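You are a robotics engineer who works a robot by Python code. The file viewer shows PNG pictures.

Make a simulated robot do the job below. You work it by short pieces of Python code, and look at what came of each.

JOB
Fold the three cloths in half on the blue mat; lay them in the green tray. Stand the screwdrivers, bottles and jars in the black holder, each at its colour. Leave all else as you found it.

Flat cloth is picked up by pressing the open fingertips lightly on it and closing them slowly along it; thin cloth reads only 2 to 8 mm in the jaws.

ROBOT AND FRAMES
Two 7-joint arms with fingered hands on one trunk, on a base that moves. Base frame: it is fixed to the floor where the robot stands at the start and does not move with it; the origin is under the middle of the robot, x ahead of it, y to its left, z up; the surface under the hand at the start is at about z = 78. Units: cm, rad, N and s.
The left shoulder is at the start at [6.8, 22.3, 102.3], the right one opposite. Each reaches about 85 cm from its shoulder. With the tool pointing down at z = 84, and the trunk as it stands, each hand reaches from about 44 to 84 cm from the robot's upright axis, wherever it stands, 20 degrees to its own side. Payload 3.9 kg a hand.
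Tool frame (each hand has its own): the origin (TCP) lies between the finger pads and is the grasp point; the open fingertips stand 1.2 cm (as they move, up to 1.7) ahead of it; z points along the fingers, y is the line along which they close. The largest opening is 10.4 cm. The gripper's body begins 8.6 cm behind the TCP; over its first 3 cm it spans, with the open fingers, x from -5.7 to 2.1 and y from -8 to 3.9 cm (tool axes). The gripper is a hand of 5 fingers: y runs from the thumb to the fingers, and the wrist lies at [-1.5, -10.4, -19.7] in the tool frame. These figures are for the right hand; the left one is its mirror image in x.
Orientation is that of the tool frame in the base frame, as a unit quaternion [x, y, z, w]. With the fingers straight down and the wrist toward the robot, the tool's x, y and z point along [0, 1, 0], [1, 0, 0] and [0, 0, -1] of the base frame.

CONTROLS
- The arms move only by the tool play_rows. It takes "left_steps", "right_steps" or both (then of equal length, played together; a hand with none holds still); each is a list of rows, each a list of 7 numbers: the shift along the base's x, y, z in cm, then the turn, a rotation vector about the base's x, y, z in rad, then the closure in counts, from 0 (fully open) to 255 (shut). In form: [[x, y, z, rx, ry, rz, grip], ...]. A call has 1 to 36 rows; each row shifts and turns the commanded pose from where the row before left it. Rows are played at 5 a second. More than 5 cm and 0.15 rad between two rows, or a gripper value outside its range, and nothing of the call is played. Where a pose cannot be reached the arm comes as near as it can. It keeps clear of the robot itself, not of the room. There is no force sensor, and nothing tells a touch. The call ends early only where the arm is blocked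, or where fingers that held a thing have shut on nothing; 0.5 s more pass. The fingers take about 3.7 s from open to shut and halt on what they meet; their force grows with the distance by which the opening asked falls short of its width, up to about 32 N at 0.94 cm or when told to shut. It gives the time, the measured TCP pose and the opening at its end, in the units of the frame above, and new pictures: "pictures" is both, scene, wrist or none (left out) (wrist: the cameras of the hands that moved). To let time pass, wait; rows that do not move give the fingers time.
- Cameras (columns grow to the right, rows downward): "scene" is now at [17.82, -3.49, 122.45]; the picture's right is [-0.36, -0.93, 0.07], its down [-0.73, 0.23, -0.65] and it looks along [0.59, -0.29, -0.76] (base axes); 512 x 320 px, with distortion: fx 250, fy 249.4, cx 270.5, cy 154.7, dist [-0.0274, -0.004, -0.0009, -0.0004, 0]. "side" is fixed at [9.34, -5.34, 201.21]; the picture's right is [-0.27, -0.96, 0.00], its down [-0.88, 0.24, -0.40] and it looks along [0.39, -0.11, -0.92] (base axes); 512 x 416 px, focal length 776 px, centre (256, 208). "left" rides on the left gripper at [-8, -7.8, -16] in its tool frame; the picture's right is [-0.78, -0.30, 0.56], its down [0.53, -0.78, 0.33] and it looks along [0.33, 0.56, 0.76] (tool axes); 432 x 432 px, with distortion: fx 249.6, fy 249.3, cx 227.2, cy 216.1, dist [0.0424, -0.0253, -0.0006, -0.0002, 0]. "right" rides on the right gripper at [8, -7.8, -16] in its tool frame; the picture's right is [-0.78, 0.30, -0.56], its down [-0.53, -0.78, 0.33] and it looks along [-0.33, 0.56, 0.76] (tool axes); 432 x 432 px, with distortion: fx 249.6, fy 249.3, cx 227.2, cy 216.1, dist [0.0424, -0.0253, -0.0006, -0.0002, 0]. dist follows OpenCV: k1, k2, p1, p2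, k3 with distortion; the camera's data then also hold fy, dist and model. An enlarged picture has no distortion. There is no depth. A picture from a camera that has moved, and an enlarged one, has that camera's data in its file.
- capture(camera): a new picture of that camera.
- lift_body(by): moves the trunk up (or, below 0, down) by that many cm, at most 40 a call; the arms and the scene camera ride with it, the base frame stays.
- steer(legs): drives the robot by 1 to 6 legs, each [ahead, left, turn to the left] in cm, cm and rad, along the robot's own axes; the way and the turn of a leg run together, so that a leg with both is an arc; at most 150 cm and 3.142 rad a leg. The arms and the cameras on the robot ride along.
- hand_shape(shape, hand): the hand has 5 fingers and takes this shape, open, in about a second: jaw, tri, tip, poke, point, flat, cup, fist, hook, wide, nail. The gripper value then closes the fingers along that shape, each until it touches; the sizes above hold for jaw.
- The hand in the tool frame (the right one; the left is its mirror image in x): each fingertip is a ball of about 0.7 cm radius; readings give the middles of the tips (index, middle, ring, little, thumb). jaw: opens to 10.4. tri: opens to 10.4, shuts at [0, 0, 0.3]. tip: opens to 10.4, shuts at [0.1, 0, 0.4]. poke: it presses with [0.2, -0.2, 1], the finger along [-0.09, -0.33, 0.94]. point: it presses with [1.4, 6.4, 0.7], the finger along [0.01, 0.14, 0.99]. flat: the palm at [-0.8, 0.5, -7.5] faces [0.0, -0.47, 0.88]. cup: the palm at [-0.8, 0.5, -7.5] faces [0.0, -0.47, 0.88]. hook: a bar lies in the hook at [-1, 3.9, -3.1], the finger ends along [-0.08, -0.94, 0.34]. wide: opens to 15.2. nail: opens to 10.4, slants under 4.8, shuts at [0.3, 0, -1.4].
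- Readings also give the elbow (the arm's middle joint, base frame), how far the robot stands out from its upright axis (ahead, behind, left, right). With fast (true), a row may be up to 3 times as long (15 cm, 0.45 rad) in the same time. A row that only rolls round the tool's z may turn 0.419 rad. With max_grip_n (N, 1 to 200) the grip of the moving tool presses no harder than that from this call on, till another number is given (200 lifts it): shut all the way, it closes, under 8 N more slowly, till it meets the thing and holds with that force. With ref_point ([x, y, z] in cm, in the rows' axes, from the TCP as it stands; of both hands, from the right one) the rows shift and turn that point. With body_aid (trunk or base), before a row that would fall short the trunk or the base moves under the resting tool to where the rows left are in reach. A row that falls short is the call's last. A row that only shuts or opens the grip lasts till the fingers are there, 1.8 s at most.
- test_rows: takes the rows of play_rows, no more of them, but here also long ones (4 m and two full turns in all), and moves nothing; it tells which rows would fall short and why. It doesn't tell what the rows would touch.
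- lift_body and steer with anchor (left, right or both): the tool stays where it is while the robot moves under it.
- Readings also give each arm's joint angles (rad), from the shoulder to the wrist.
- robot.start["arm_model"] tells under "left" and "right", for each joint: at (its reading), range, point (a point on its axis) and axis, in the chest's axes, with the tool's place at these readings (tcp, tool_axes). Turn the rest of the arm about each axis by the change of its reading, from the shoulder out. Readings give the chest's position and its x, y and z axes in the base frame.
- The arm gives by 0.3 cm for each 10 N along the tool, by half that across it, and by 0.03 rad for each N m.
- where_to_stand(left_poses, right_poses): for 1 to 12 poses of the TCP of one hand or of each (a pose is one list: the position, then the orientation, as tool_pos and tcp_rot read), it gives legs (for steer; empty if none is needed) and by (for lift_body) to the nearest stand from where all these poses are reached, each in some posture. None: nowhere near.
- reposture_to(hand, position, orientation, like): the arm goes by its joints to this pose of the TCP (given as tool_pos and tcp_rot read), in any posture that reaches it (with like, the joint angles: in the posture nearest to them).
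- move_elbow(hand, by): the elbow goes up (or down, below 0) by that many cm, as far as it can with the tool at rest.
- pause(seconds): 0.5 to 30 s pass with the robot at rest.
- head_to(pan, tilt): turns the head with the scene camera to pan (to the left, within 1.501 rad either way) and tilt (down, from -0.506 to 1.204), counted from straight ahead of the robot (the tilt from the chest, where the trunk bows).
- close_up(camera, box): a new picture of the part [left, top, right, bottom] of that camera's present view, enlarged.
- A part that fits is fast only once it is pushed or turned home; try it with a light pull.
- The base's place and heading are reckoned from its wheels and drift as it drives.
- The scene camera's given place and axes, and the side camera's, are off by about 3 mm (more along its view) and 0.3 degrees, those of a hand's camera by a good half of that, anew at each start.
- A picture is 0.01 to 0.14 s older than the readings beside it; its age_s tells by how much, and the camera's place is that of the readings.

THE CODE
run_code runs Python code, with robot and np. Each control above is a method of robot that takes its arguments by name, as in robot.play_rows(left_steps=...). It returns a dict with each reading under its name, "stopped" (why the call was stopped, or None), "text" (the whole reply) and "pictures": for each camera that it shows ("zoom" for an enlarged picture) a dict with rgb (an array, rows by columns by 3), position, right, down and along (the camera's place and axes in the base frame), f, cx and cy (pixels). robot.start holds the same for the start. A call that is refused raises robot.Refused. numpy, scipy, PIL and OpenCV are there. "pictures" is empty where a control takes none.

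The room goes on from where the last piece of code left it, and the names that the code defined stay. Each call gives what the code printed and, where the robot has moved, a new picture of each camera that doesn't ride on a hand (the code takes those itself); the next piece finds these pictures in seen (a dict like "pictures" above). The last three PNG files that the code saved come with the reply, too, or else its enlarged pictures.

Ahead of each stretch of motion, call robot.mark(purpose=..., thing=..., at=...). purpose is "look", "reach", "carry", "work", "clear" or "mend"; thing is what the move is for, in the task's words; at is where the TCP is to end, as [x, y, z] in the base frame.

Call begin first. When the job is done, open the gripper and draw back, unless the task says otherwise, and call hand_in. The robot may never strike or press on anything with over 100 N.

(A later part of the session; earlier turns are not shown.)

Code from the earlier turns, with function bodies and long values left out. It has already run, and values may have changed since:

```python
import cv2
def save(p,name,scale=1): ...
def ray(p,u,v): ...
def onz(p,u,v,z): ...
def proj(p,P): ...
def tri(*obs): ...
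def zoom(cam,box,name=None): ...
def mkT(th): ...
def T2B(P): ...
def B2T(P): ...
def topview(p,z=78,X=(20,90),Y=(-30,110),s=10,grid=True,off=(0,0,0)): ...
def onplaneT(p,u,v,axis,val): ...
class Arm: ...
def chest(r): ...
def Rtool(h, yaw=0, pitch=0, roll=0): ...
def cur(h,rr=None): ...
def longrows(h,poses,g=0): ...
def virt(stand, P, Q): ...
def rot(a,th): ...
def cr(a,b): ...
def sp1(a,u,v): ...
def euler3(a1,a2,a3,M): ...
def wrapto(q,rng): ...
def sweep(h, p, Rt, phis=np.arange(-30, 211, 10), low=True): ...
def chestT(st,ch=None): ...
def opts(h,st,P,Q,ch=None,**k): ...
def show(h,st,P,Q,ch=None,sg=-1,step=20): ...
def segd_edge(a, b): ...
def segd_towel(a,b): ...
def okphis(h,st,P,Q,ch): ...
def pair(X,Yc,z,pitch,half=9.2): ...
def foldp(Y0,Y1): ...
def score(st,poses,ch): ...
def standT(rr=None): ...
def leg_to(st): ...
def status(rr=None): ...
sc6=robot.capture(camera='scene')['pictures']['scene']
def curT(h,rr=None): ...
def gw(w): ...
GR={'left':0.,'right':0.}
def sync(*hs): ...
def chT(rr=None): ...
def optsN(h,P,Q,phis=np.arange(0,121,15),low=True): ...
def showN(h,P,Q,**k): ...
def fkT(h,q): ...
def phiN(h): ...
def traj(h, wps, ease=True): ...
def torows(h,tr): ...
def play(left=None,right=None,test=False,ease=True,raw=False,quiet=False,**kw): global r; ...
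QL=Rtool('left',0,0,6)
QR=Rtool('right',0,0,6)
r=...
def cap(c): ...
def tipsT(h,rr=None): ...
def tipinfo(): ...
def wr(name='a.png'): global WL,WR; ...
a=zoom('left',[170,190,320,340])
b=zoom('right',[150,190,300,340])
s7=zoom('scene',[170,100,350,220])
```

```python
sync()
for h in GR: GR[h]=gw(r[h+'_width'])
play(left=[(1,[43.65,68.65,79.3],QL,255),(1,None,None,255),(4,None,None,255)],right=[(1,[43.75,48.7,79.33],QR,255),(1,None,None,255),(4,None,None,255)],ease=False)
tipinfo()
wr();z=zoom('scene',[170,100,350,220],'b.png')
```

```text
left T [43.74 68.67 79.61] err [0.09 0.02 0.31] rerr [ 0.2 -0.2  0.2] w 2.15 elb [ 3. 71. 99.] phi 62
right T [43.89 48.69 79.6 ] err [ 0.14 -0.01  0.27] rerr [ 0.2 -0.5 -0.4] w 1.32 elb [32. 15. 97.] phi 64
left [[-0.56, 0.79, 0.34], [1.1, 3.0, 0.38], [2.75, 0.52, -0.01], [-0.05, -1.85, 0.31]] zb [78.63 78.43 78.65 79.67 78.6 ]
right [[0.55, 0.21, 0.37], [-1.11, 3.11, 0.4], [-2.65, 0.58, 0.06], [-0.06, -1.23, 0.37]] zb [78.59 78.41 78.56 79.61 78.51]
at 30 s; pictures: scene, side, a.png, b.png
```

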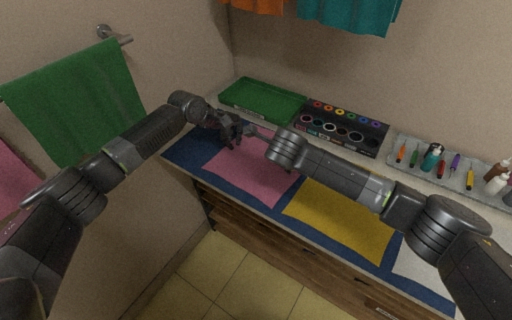

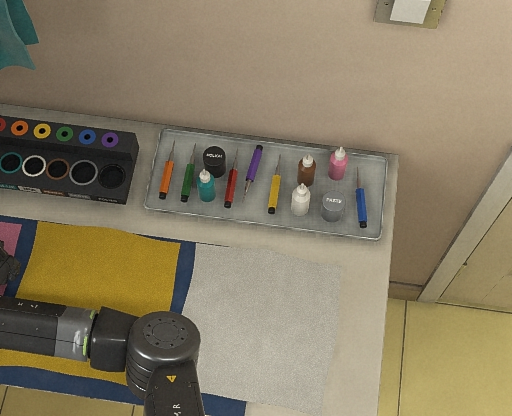

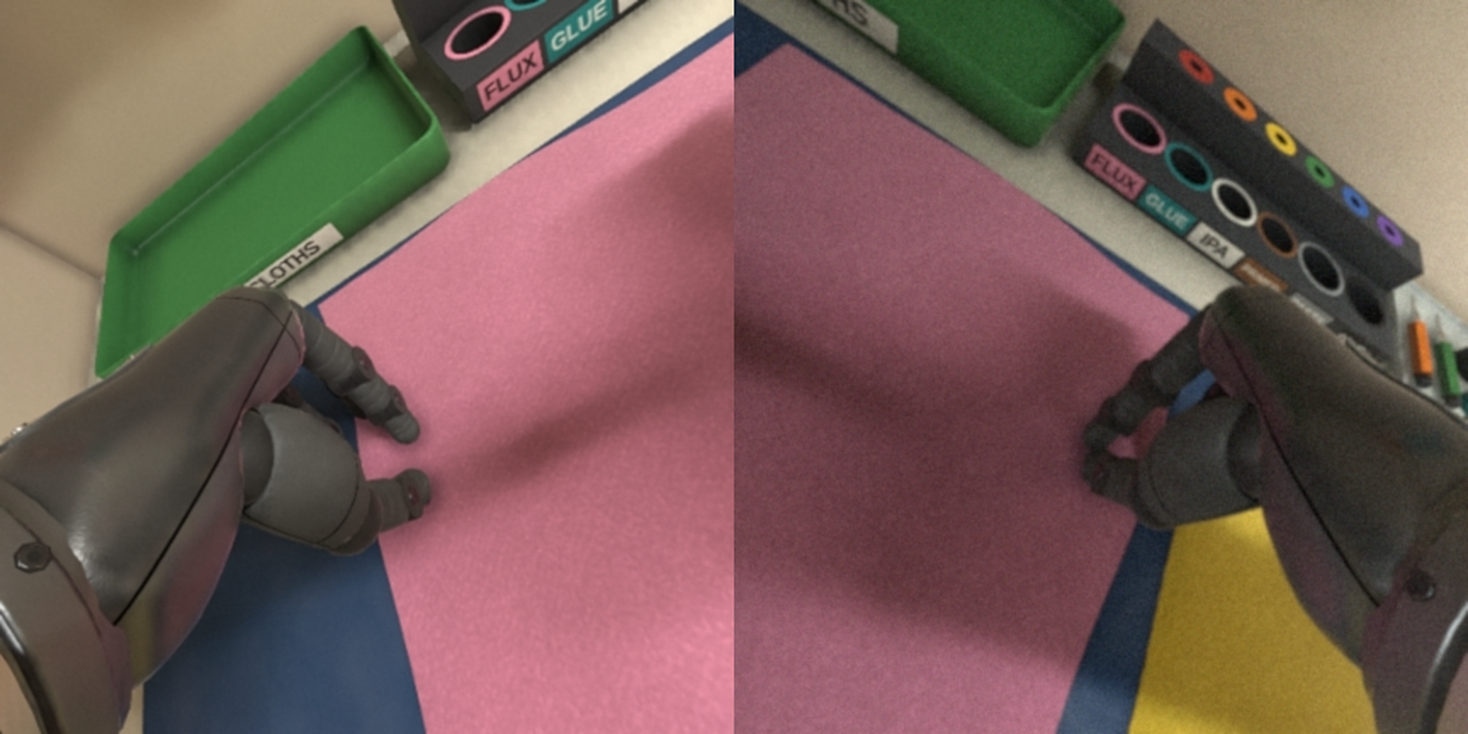

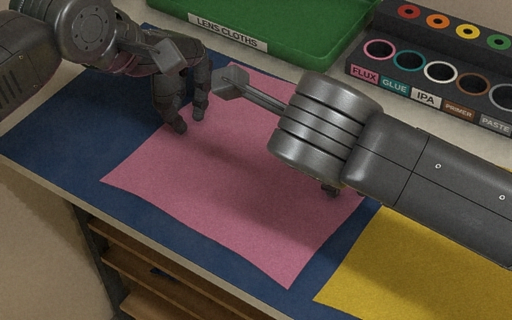

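```python
QL=Rtool('left',-4,1,0);QR=Rtool('right',4,1,0)
robot.mark(purpose="mend",thing="pink cloth",at=list(T2B([43.6,69.0,79.4])))
play(left=[(2,[43.65,68.7,80.4],None,255),(4,[43.6,69.0,80.5],QL,gw(7.5)),(8,[43.6,69.0,79.9],QL,gw(7.5))],right=[(2,[43.7,48.7,80.4],None,255),(4,[43.6,48.3,80.5],QR,gw(7.5)),(8,[43.6,48.3,79.9],QR,gw(7.5))])
tipinfo();wr()
```

```text
left T [43.64 68.96 79.81] err [ 0.04 -0.04 -0.09] rerr [-0.1 -0.  -0.2] w 7.56 elb [ 3. 71. 99.] phi 64
right T [43.56 48.35 79.81] err [-0.04  0.05 -0.09] rerr [ 0.1  0.4 -0.1] w 7.49 elb [32. 16. 98.] phi 64
left [[-0.55, 4.51, 0.47], [1.04, 4.37, 0.44], [2.79, 4.46, -0.01], [0.0, -4.57, 0.28]] zb [78.72 78.75 79.2  80.56 78.75]
right [[0.61, 4.42, 0.41], [-1.12, 4.4, 0.47], [-2.68, 4.47, 0.05], [0.01, -4.56, 0.3]] zb [78.75 78.69 79.1  80.56 78.76]
at 33 s; pictures: scene, side, a.png
```

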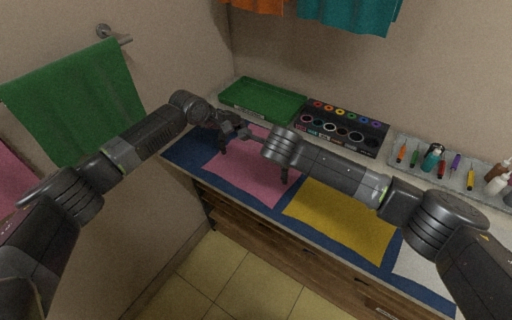

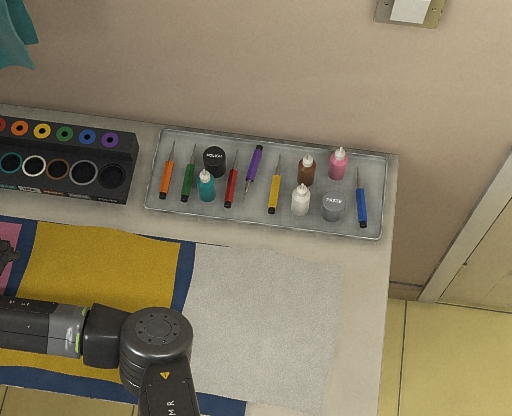

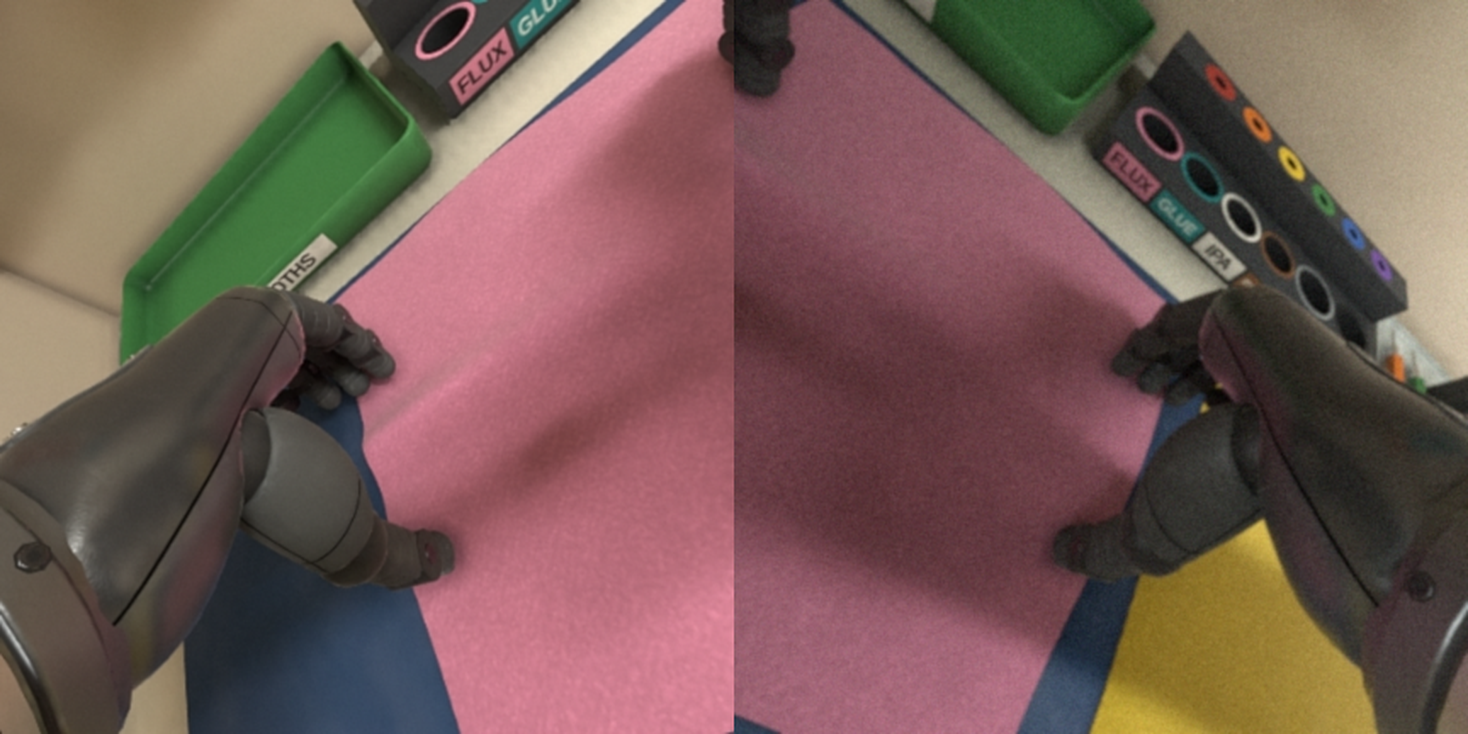

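```python
robot.mark(purpose="work",thing="pink cloth",at=list(T2B([43.6,69.0,79.4])))
play(left=[(2,[43.6,69.0,79.42],QL,None)],right=[(2,[43.6,48.3,79.42],QR,None)]);tipinfo()
play(left=[(1,None,None,255),(1,None,None,255),(4,None,None,255)],right=[(1,None,None,255),(1,None,None,255),(4,None,None,255)],ease=False)
tipinfo()
wr();z=zoom('scene',[170,100,350,220],'b.png')
```

```text
left T [43.63 69.01 79.55] err [0.03 0.01 0.13] rerr [-0.1 -0.  -0.1] w 7.56 elb [ 3. 71. 99.] phi 64
right T [43.53 48.4  79.49] err [-0.07  0.1   0.07] rerr [ 0.1  0.5 -0.1] w 7.49 elb [32. 16. 98.] phi 64
left [[-0.55, 4.51, 0.47], [1.04, 4.37, 0.44], [2.79, 4.46, -0.01], [0.0, -4.57, 0.28]] zb [78.46 78.49 78.94 80.3  78.49]
right [[0.61, 4.42, 0.41], [-1.12, 4.4, 0.47], [-2.68, 4.47, 0.05], [0.01, -4.56, 0.3]] zb [78.42 78.36 78.77 80.23 78.45]
STOPPED stopped in row 4 (left hand): the held thing left the tool; the commanded pose is now the measured one
left T [43.68 69.01 79.56] err [0.08 0.01 0.14] rerr [ 0.1  0.  -0.2] w 0.0 elb [ 3. 71. 99.] phi 64
right T [43.53 48.6  79.92] err [-0.07  0.3   0.5 ] rerr [ 0.6  0.3 -0. ] w 0.0 elb [32. 16. 98.] phi 64
left [[-0.58, -0.39, 0.23], [1.21, -0.17, 0.19], [2.86, 0.03, 0.03], [0.34, -0.4, -0.17]] zb [78.62 78.67 78.83 80.07 79.02]
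right [[0.56, 0.11, 0.39], [-1.07, 0.31, 0.31], [-2.68, 0.02, 0.01], [0.1, -1.19, 0.16]] zb [78.84 78.9  79.18 80.34 79.05]
at 38 s; pictures: scene, side, a.png, b.png
```

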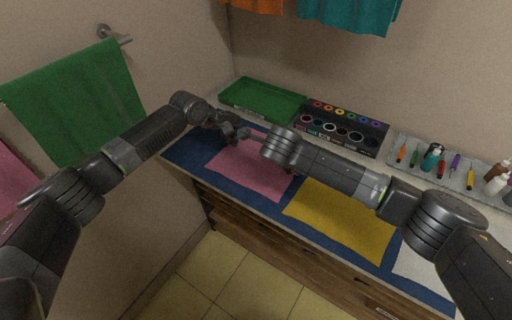

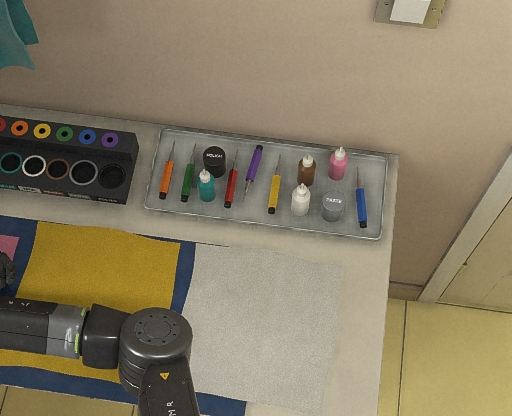

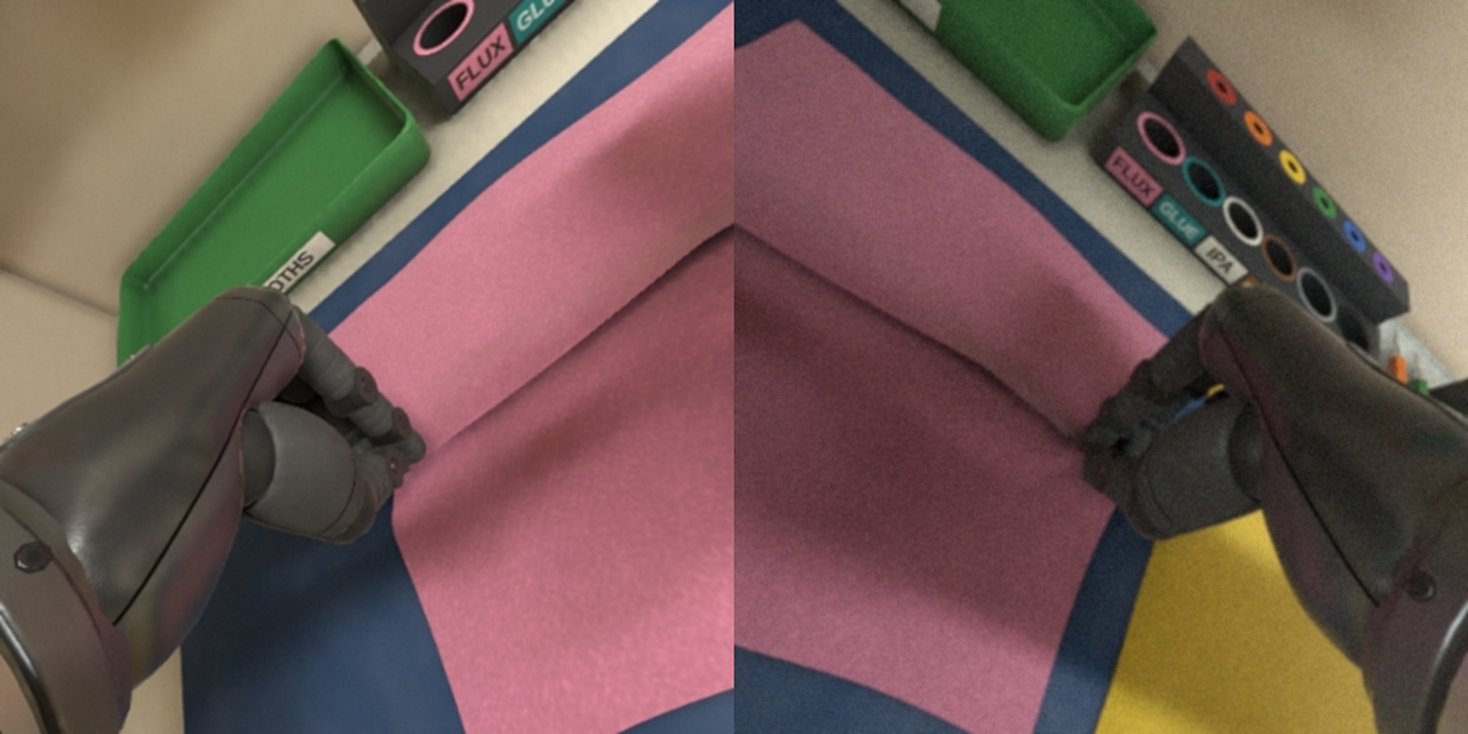

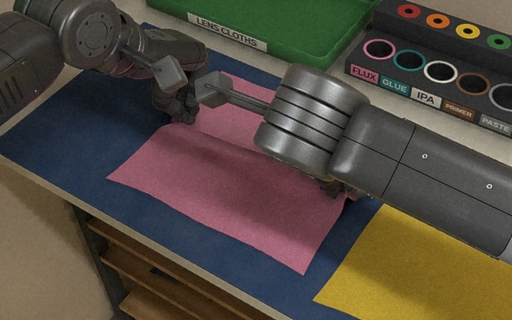

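```python
a=zoom('left',[180,200,300,320]);b=zoom('right',[165,205,285,325]);save(np.hstack([a['rgb'],b['rgb']]),'a.png',1.7)
s8=zoom('scene',[170,100,350,220])
a=zoom('scene',[205,115,265,165]);b=zoom('scene',[260,145,320,195]);save(np.hstack([a['rgb'],b['rgb']]),'c.png',1.4)
save(np.hstack([topview(s8,z=78.4,X=(27,62),Y=(42,76),s=15),topview(WL,z=78.4,X=(27,62),Y=(42,76),s=15),topview(WR,z=78.4,X=(27,62),Y=(42,76),s=15)]),'b.png')
```

```text
at 38 s; pictures: a.png, c.png, b.png
```

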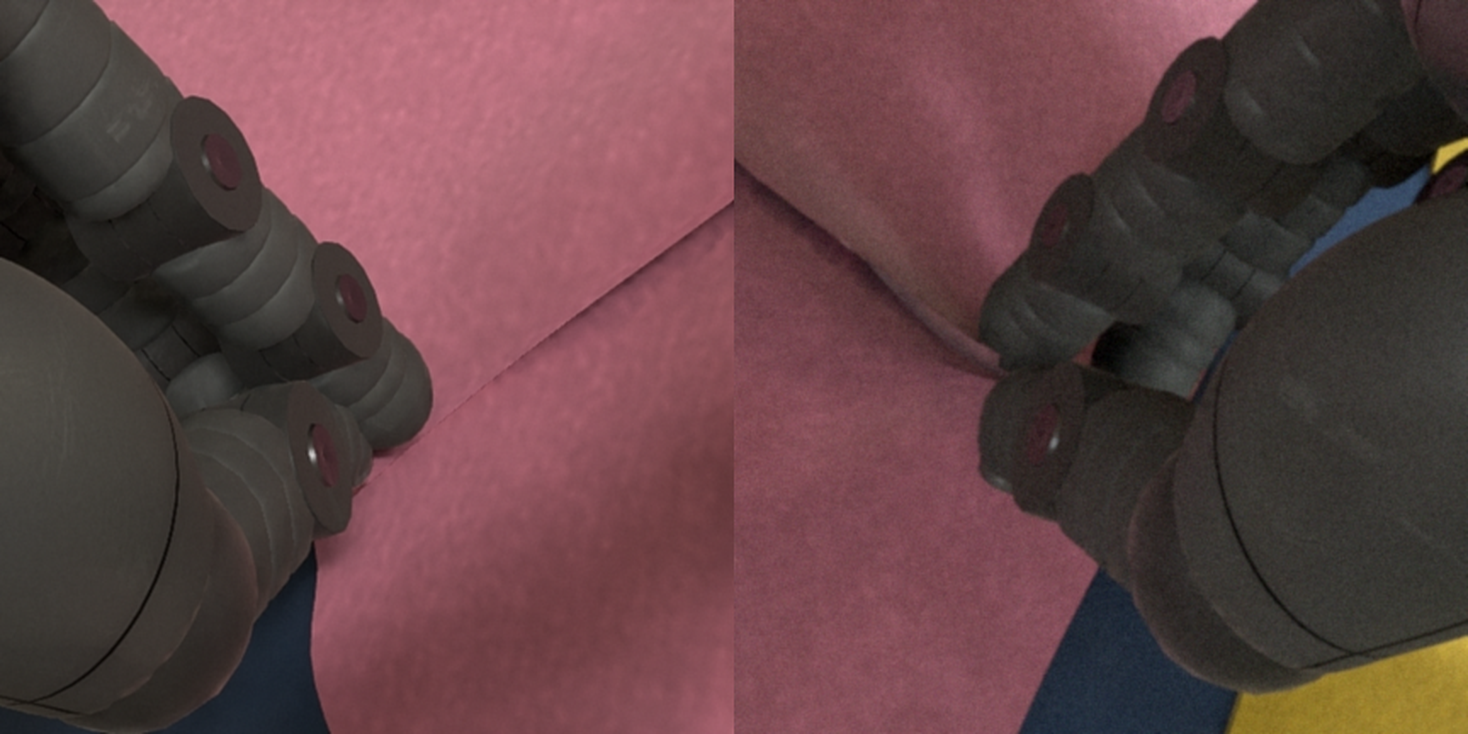

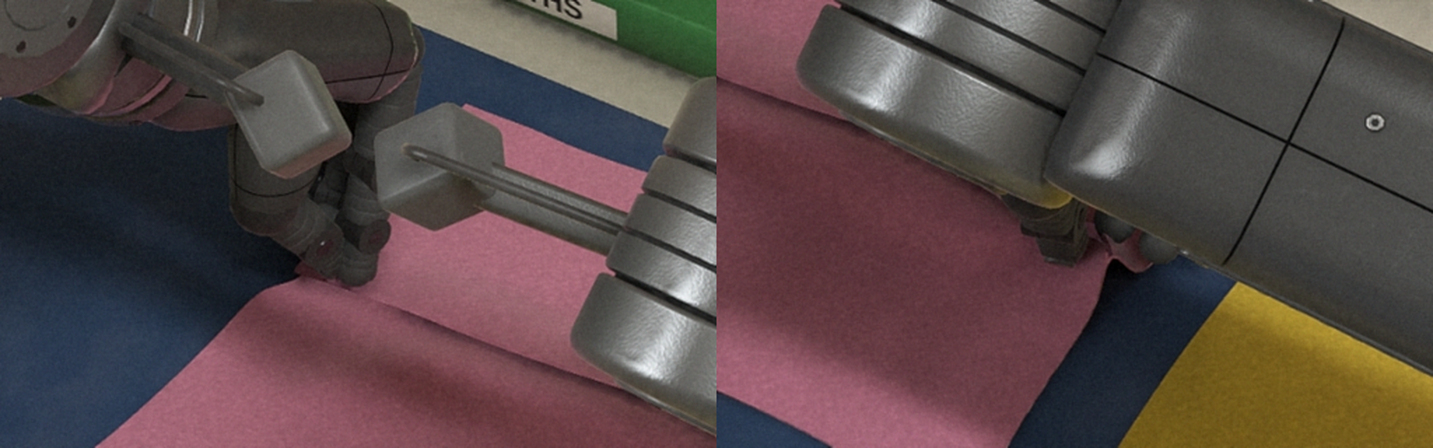

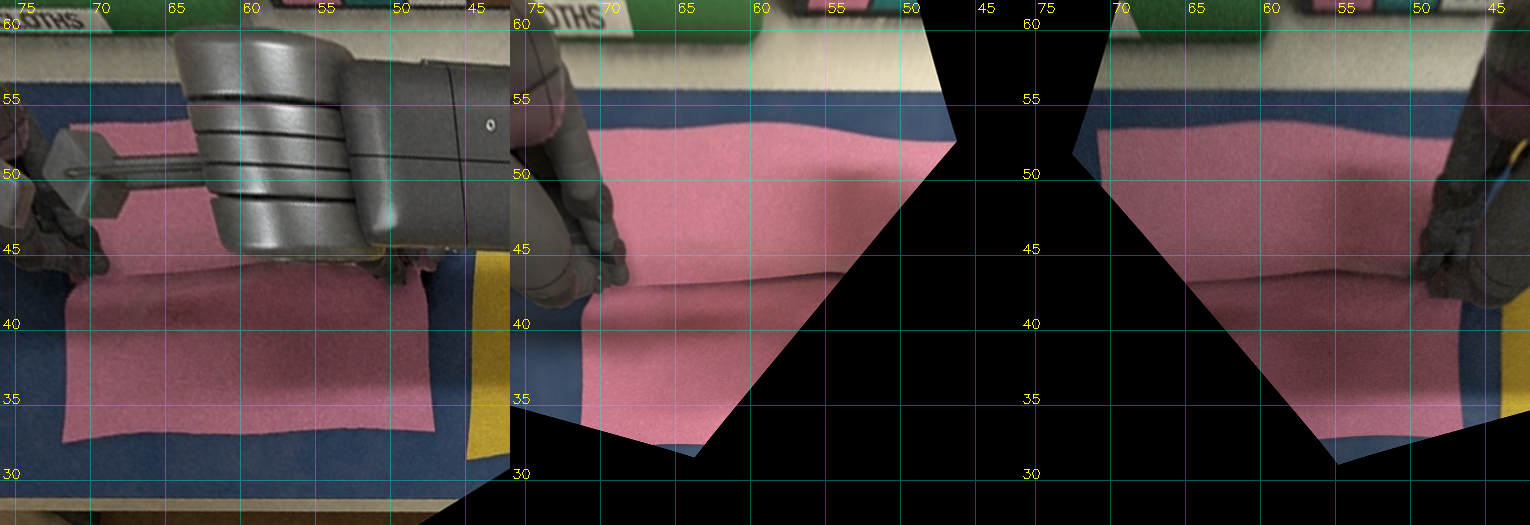

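```python
sync();GR['left']=GR['right']=255.
play(left=[(5,[44.2,69.0,82.6],QL,255)],right=[(5,[44.2,48.5,82.9],QR,255)]);tipinfo()
wr();z=zoom('scene',[170,100,350,220],'b.png')
```

```text
left T [44.15 69.15 82.56] err [-0.05  0.15 -0.04] rerr [-0.1 -0.  -0.2] w 0.0 elb [  3.  72. 100.] phi 62
right T [44.17 48.48 82.73] err [-0.03 -0.02 -0.17] rerr [-0.1  0.1 -0. ] w 0.0 elb [33. 16. 99.] phi 64
left [[-0.69, 0.18, 0.39], [1.22, 0.15, 0.48], [2.84, 0.41, 0.1], [0.14, -0.65, -0.15]] zb [81.47 81.38 81.76 83.05 82.  ]
right [[0.56, 0.11, 0.39], [-1.07, 0.31, 0.31], [-2.68, 0.02, 0.01], [0.1, -1.19, 0.16]] zb [81.64 81.73 82.02 83.2  81.85]
at 40 s; pictures: scene, side, a.png, b.png
```

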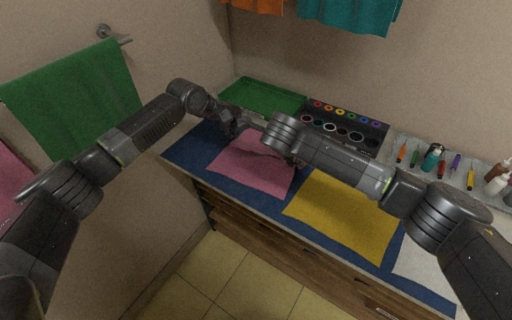

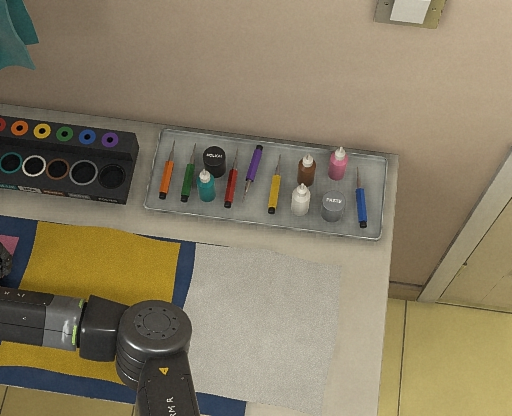

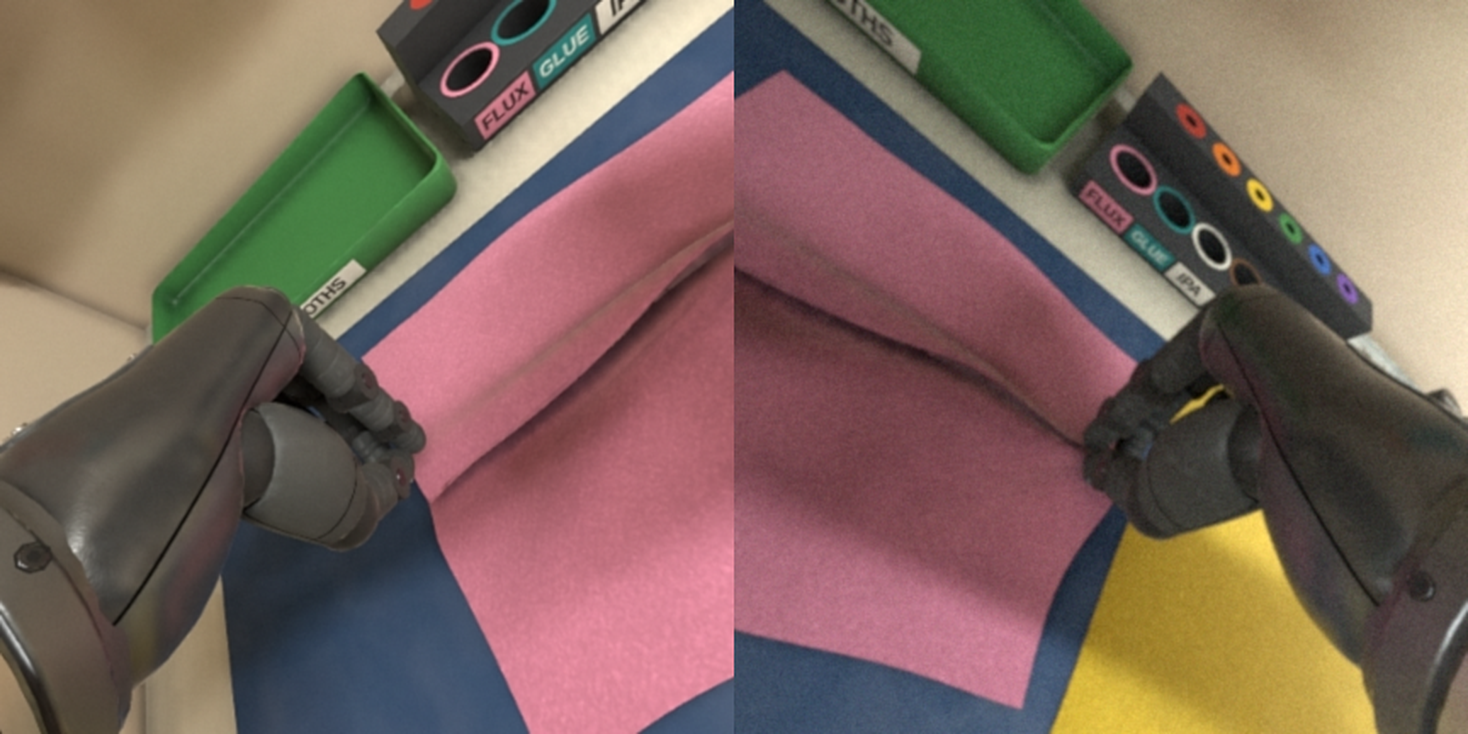

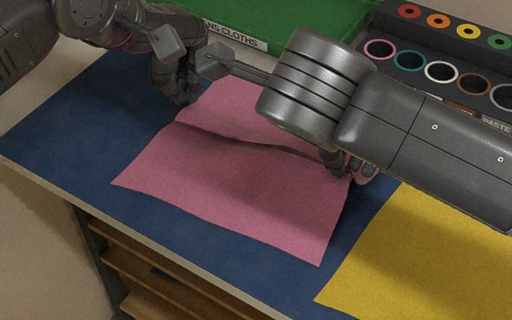

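```python
za=zoom('left',[225,215,375,365]);zb=zoom('scene',[215,125,295,175]);zc=zoom('scene',[250,135,330,185])
save(za,'a.png',2);save(np.hstack([zb['rgb'],zc['rgb']]),'b.png',1.5)
save(np.hstack([topview(z,z=78.4,X=(27,62),Y=(42,76),s=15),topview(WL,z=78.4,X=(27,62),Y=(42,76),s=15),topview(WR,z=78.4,X=(27,62),Y=(42,76),s=15)]),'c.png')
X,e=tri((WL,431/1.7,502/1.7),(z,173,121));print(B2T(X),e)
```

```text
[41.94 69.61 80.29] [0.0017710330733075005, 0.0017710330733015304]
at 40 s; pictures: a.png, b.png, c.png
```

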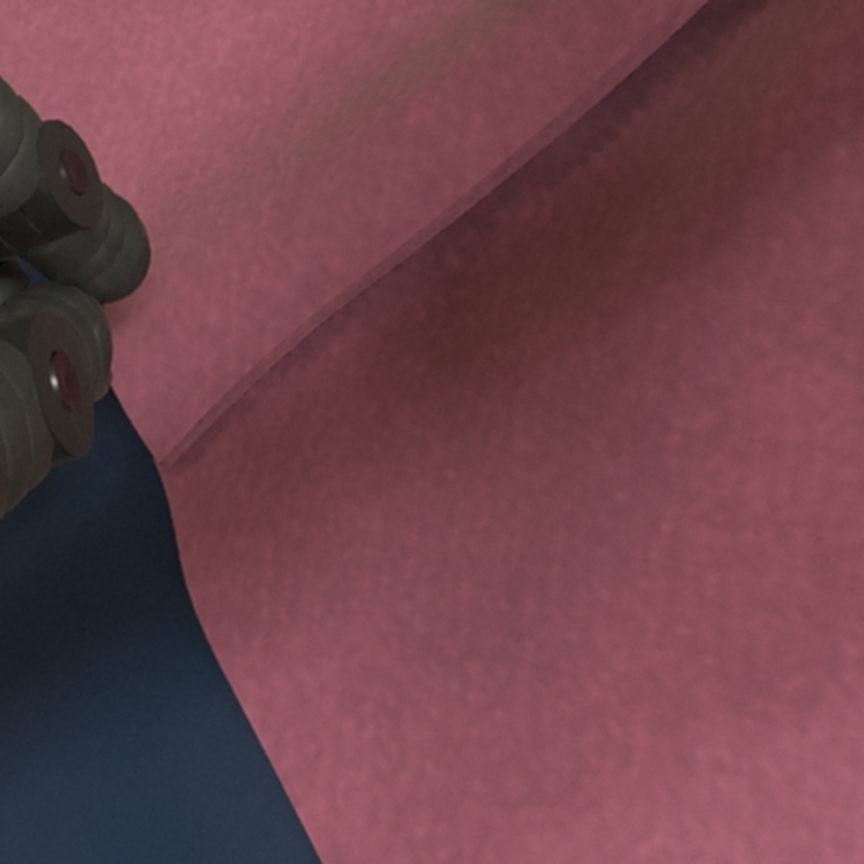

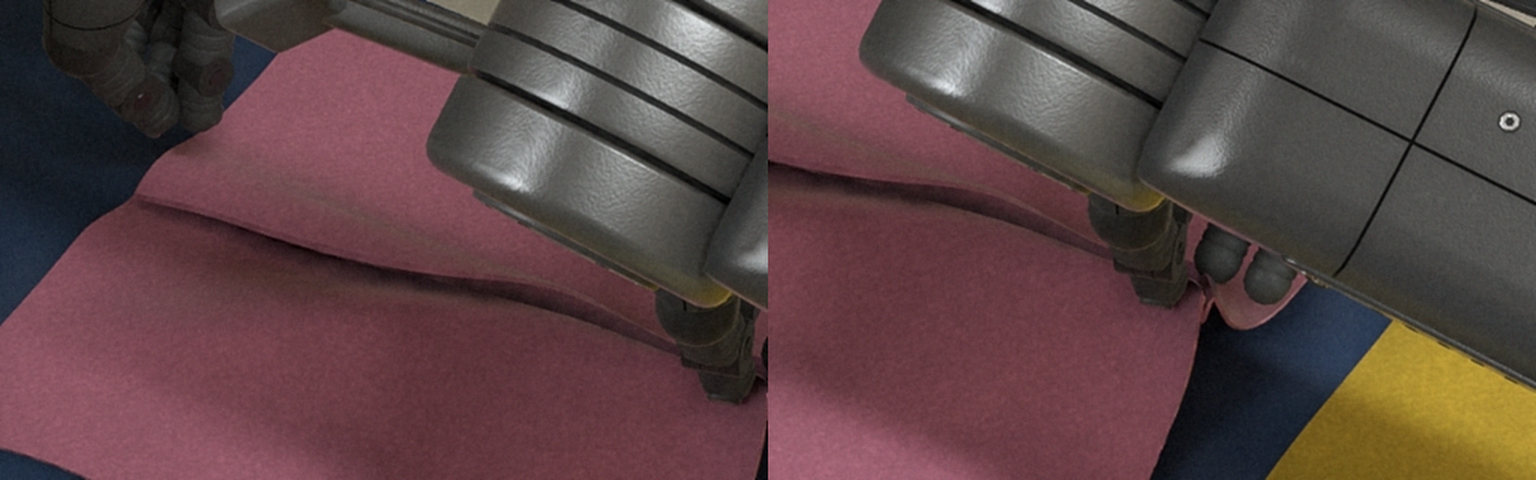

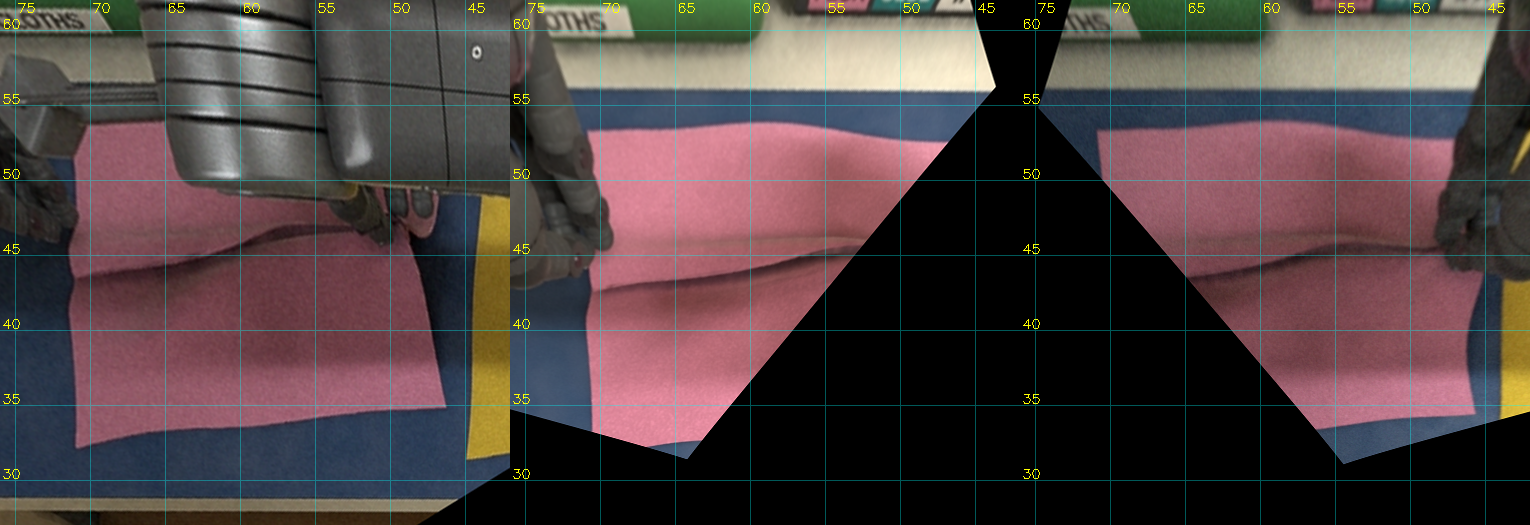

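```python
QL=Rtool('left',-6,1,0)
robot.mark(purpose="mend",thing="pink cloth",at=list(T2B([42.6,68.0,79.45])))
play(left=[(6,[43.2,68.4,82.6],QL,gw(6.5)),(5,[42.6,68.0,81.0],QL,gw(6.5)),(3,[42.6,68.0,79.45],QL,gw(6.5))]);tipinfo()
a=cap('left')
play(left=[(1,None,None,255),(1,None,None,255),(4,None,None,255)],ease=False,max_grip_n=12)
tipinfo()
b=cap('left');save(np.hstack([a['rgb'],b['rgb']]),'a.png',1.7)
a=zoom('left',[180,200,300,320]);b=zoom('scene',[205,115,265,165]);save(np.hstack([a['rgb'],cv2.resize(b['rgb'],(691,432))]),'b.png',1.3)
```

```text
left T [42.59 68.12 79.61] err [-0.01  0.12  0.16] rerr [-0.2 -0.2  0.1] w 6.6 elb [ 2. 72. 99.] phi 64
left [[-0.61, 3.86, 0.44], [1.06, 3.88, 0.46], [2.86, 3.99, 0.17], [0.02, -4.08, 0.26]] zb [78.55 78.53 78.82 80.15 78.56]
right [[0.56, 0.11, 0.39], [-1.07, 0.31, 0.31], [-2.68, 0.02, 0.01], [0.1, -1.19, 0.16]] zb [81.64 81.73 82.02 83.2  81.85]
left T [42.63 68.1  79.58] err [0.03 0.1  0.13] rerr [-0.  -0.2  0. ] w 0.17 elb [ 2. 72. 99.] phi 64
left [[-0.5, -0.48, 0.14], [1.08, -0.43, 0.21], [2.78, -0.04, 0.1], [-0.1, -1.33, 0.1]] zb [78.73 78.66 78.78 80.08 78.75]
right [[0.56, 0.11, 0.39], [-1.07, 0.31, 0.31], [-2.68, 0.02, 0.01], [0.1, -1.19, 0.16]] zb [81.61 81.7  81.99 83.17 81.82]
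at 47 s; pictures: scene, side, a.png, b.png
```

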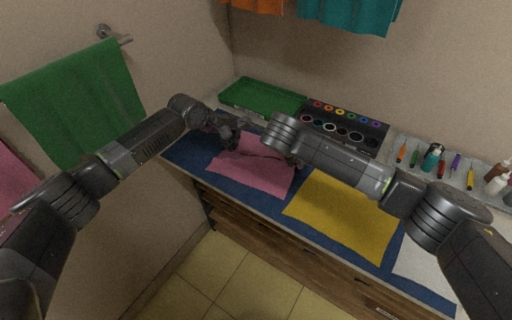

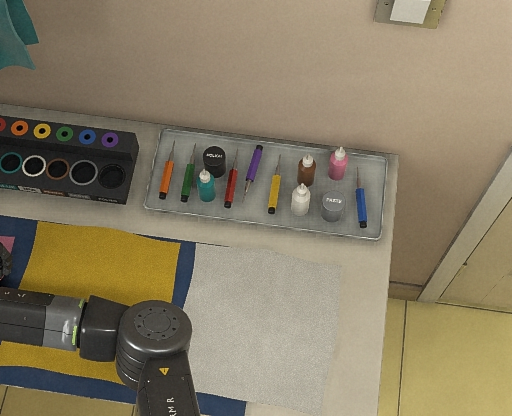

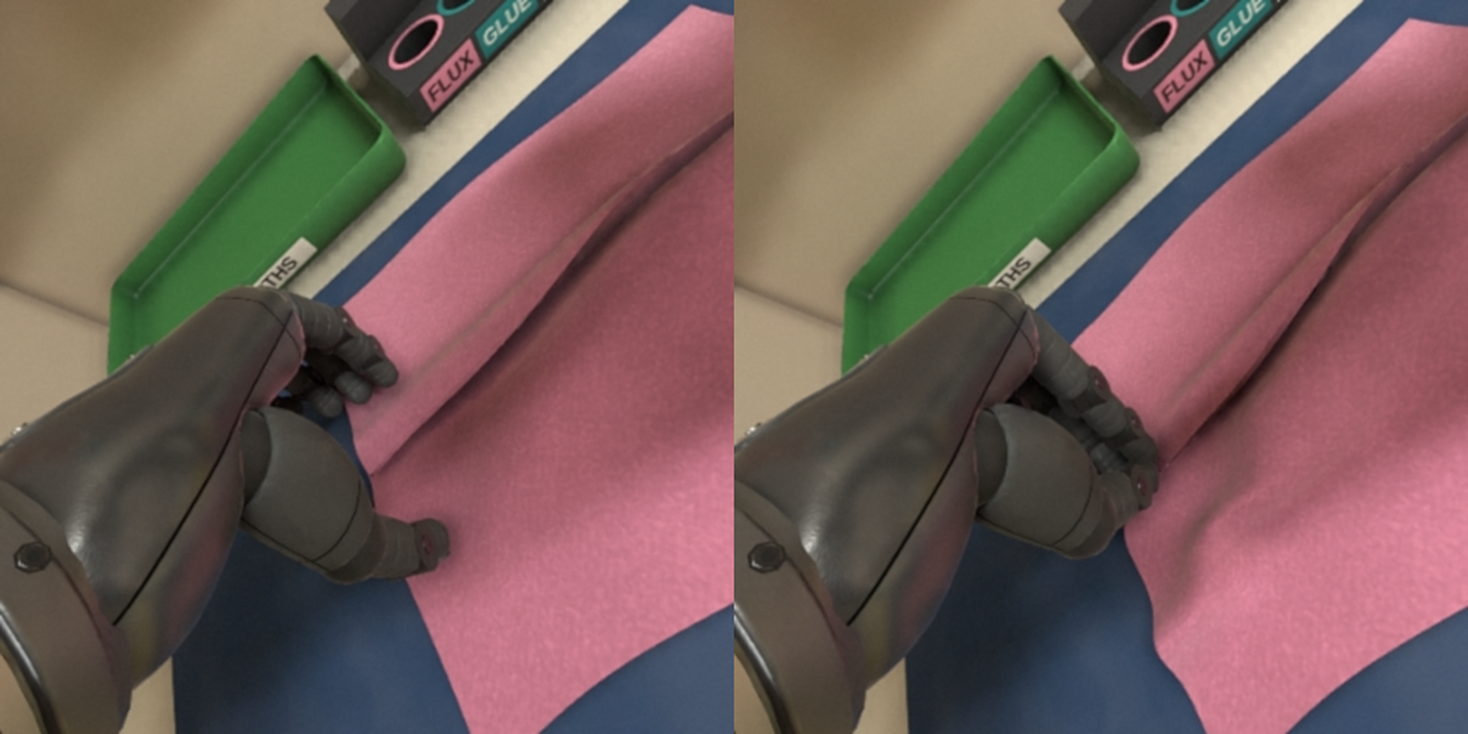

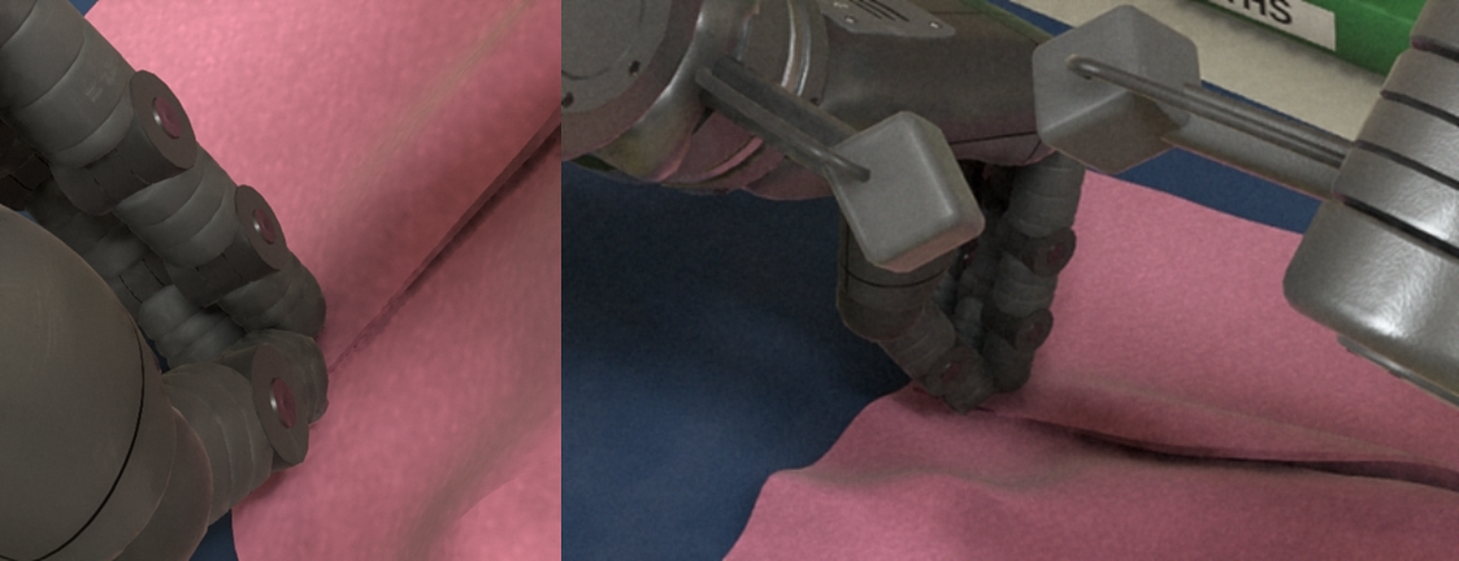

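```python
QL=Rtool('left',-8,1,0)
play(left=[(5,[43.8,68.3,82.7],QL,255)]);tipinfo()
wr();z=zoom('scene',[170,100,350,220],'b.png')
```

```text
left T [43.77 68.42 82.71] err [-0.03  0.12  0.01] rerr [-0.2 -0.2  0.4] w 0.59 elb [  3.  72. 100.] phi 62
left [[-0.57, -0.02, 0.31], [1.16, 0.09, 0.23], [2.84, 0.32, 0.11], [-0.05, -1.5, 0.1]] zb [81.7  81.78 81.9  83.22 81.88]
right [[0.56, 0.11, 0.39], [-1.07, 0.31, 0.31], [-2.68, 0.02, 0.01], [0.1, -1.19, 0.16]] zb [81.61 81.7  81.99 83.17 81.82]
at 48 s; pictures: scene, side, a.png, b.png
```

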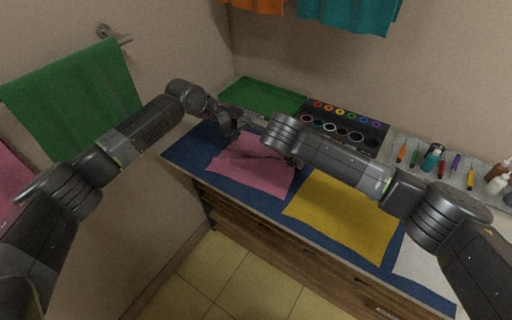

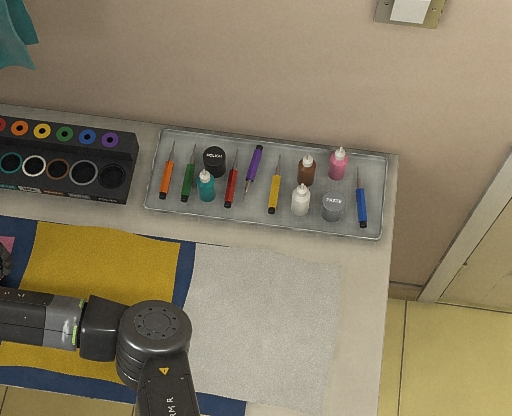

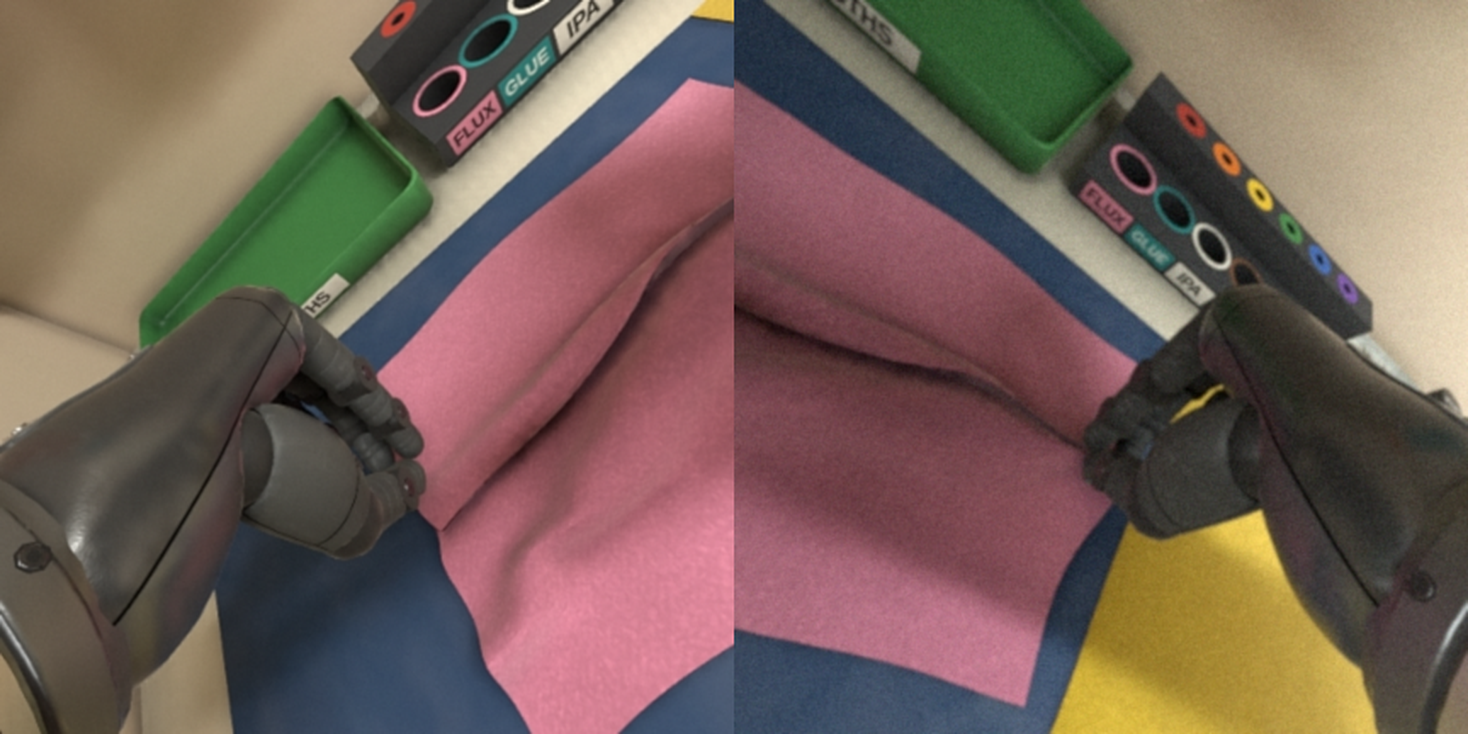

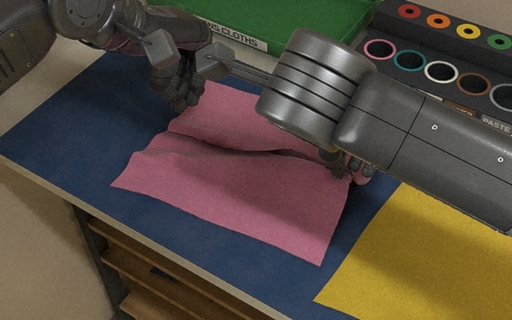

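```python
za=zoom('left',[205,200,385,420]);zb=zoom('scene',[200,125,290,181])
save(za,'a.png',2);save(zb,'b.png',2.5)
def sideview(p,Y,X=(28,58),Z=(76,86),s=40):
    xs=np.arange(X[0],X[1],1/s);zs=np.arange(Z[1],Z[0],-1/s);ZZ,XX=np.meshgrid(zs,xs,indexing='ij')
    P=T2B(np.stack([XX.ravel(),np.full(XX.size,Y),ZZ.ravel()],1));uv=proj(p,P).reshape(len(zs),len(xs),2).astype(np.float32)
    im=np.ascontiguousarray(cv2.remap(p['rgb'],uv[...,0],uv[...,1],cv2.INTER_CUBIC));ov=im.copy()
    for x in range(int(np.ceil(X[0])),int(X[1])+1,2):
        c=int((x-X[0])*s);cv2.line(ov,(c,0),(c,im.shape[0]),(0,255,255),1);[cv2.putText(i_,str(x),(c+2,12),0,0.45,(255,255,0),1) for i_ in(im,ov)]
    for z_ in range(int(np.ceil(Z[0])),int(Z[1])+1):
        c=int((Z[1]-z_)*s);cv2.line(ov,(0,c),(im.shape[1],c),(0,255,255),1);[cv2.putText(i_,str(z_),(2,c-2),0,0.45,(255,255,0),1) for i_ in(im,ov)]
    return cv2.addWeighted(im,0.7,ov,0.3,0)
save(np.vstack([sideview(WL,70.5),sideview(zb,71.4)]),'c.png')
```

```text
at 48 s; pictures: a.png, b.png, c.png
```

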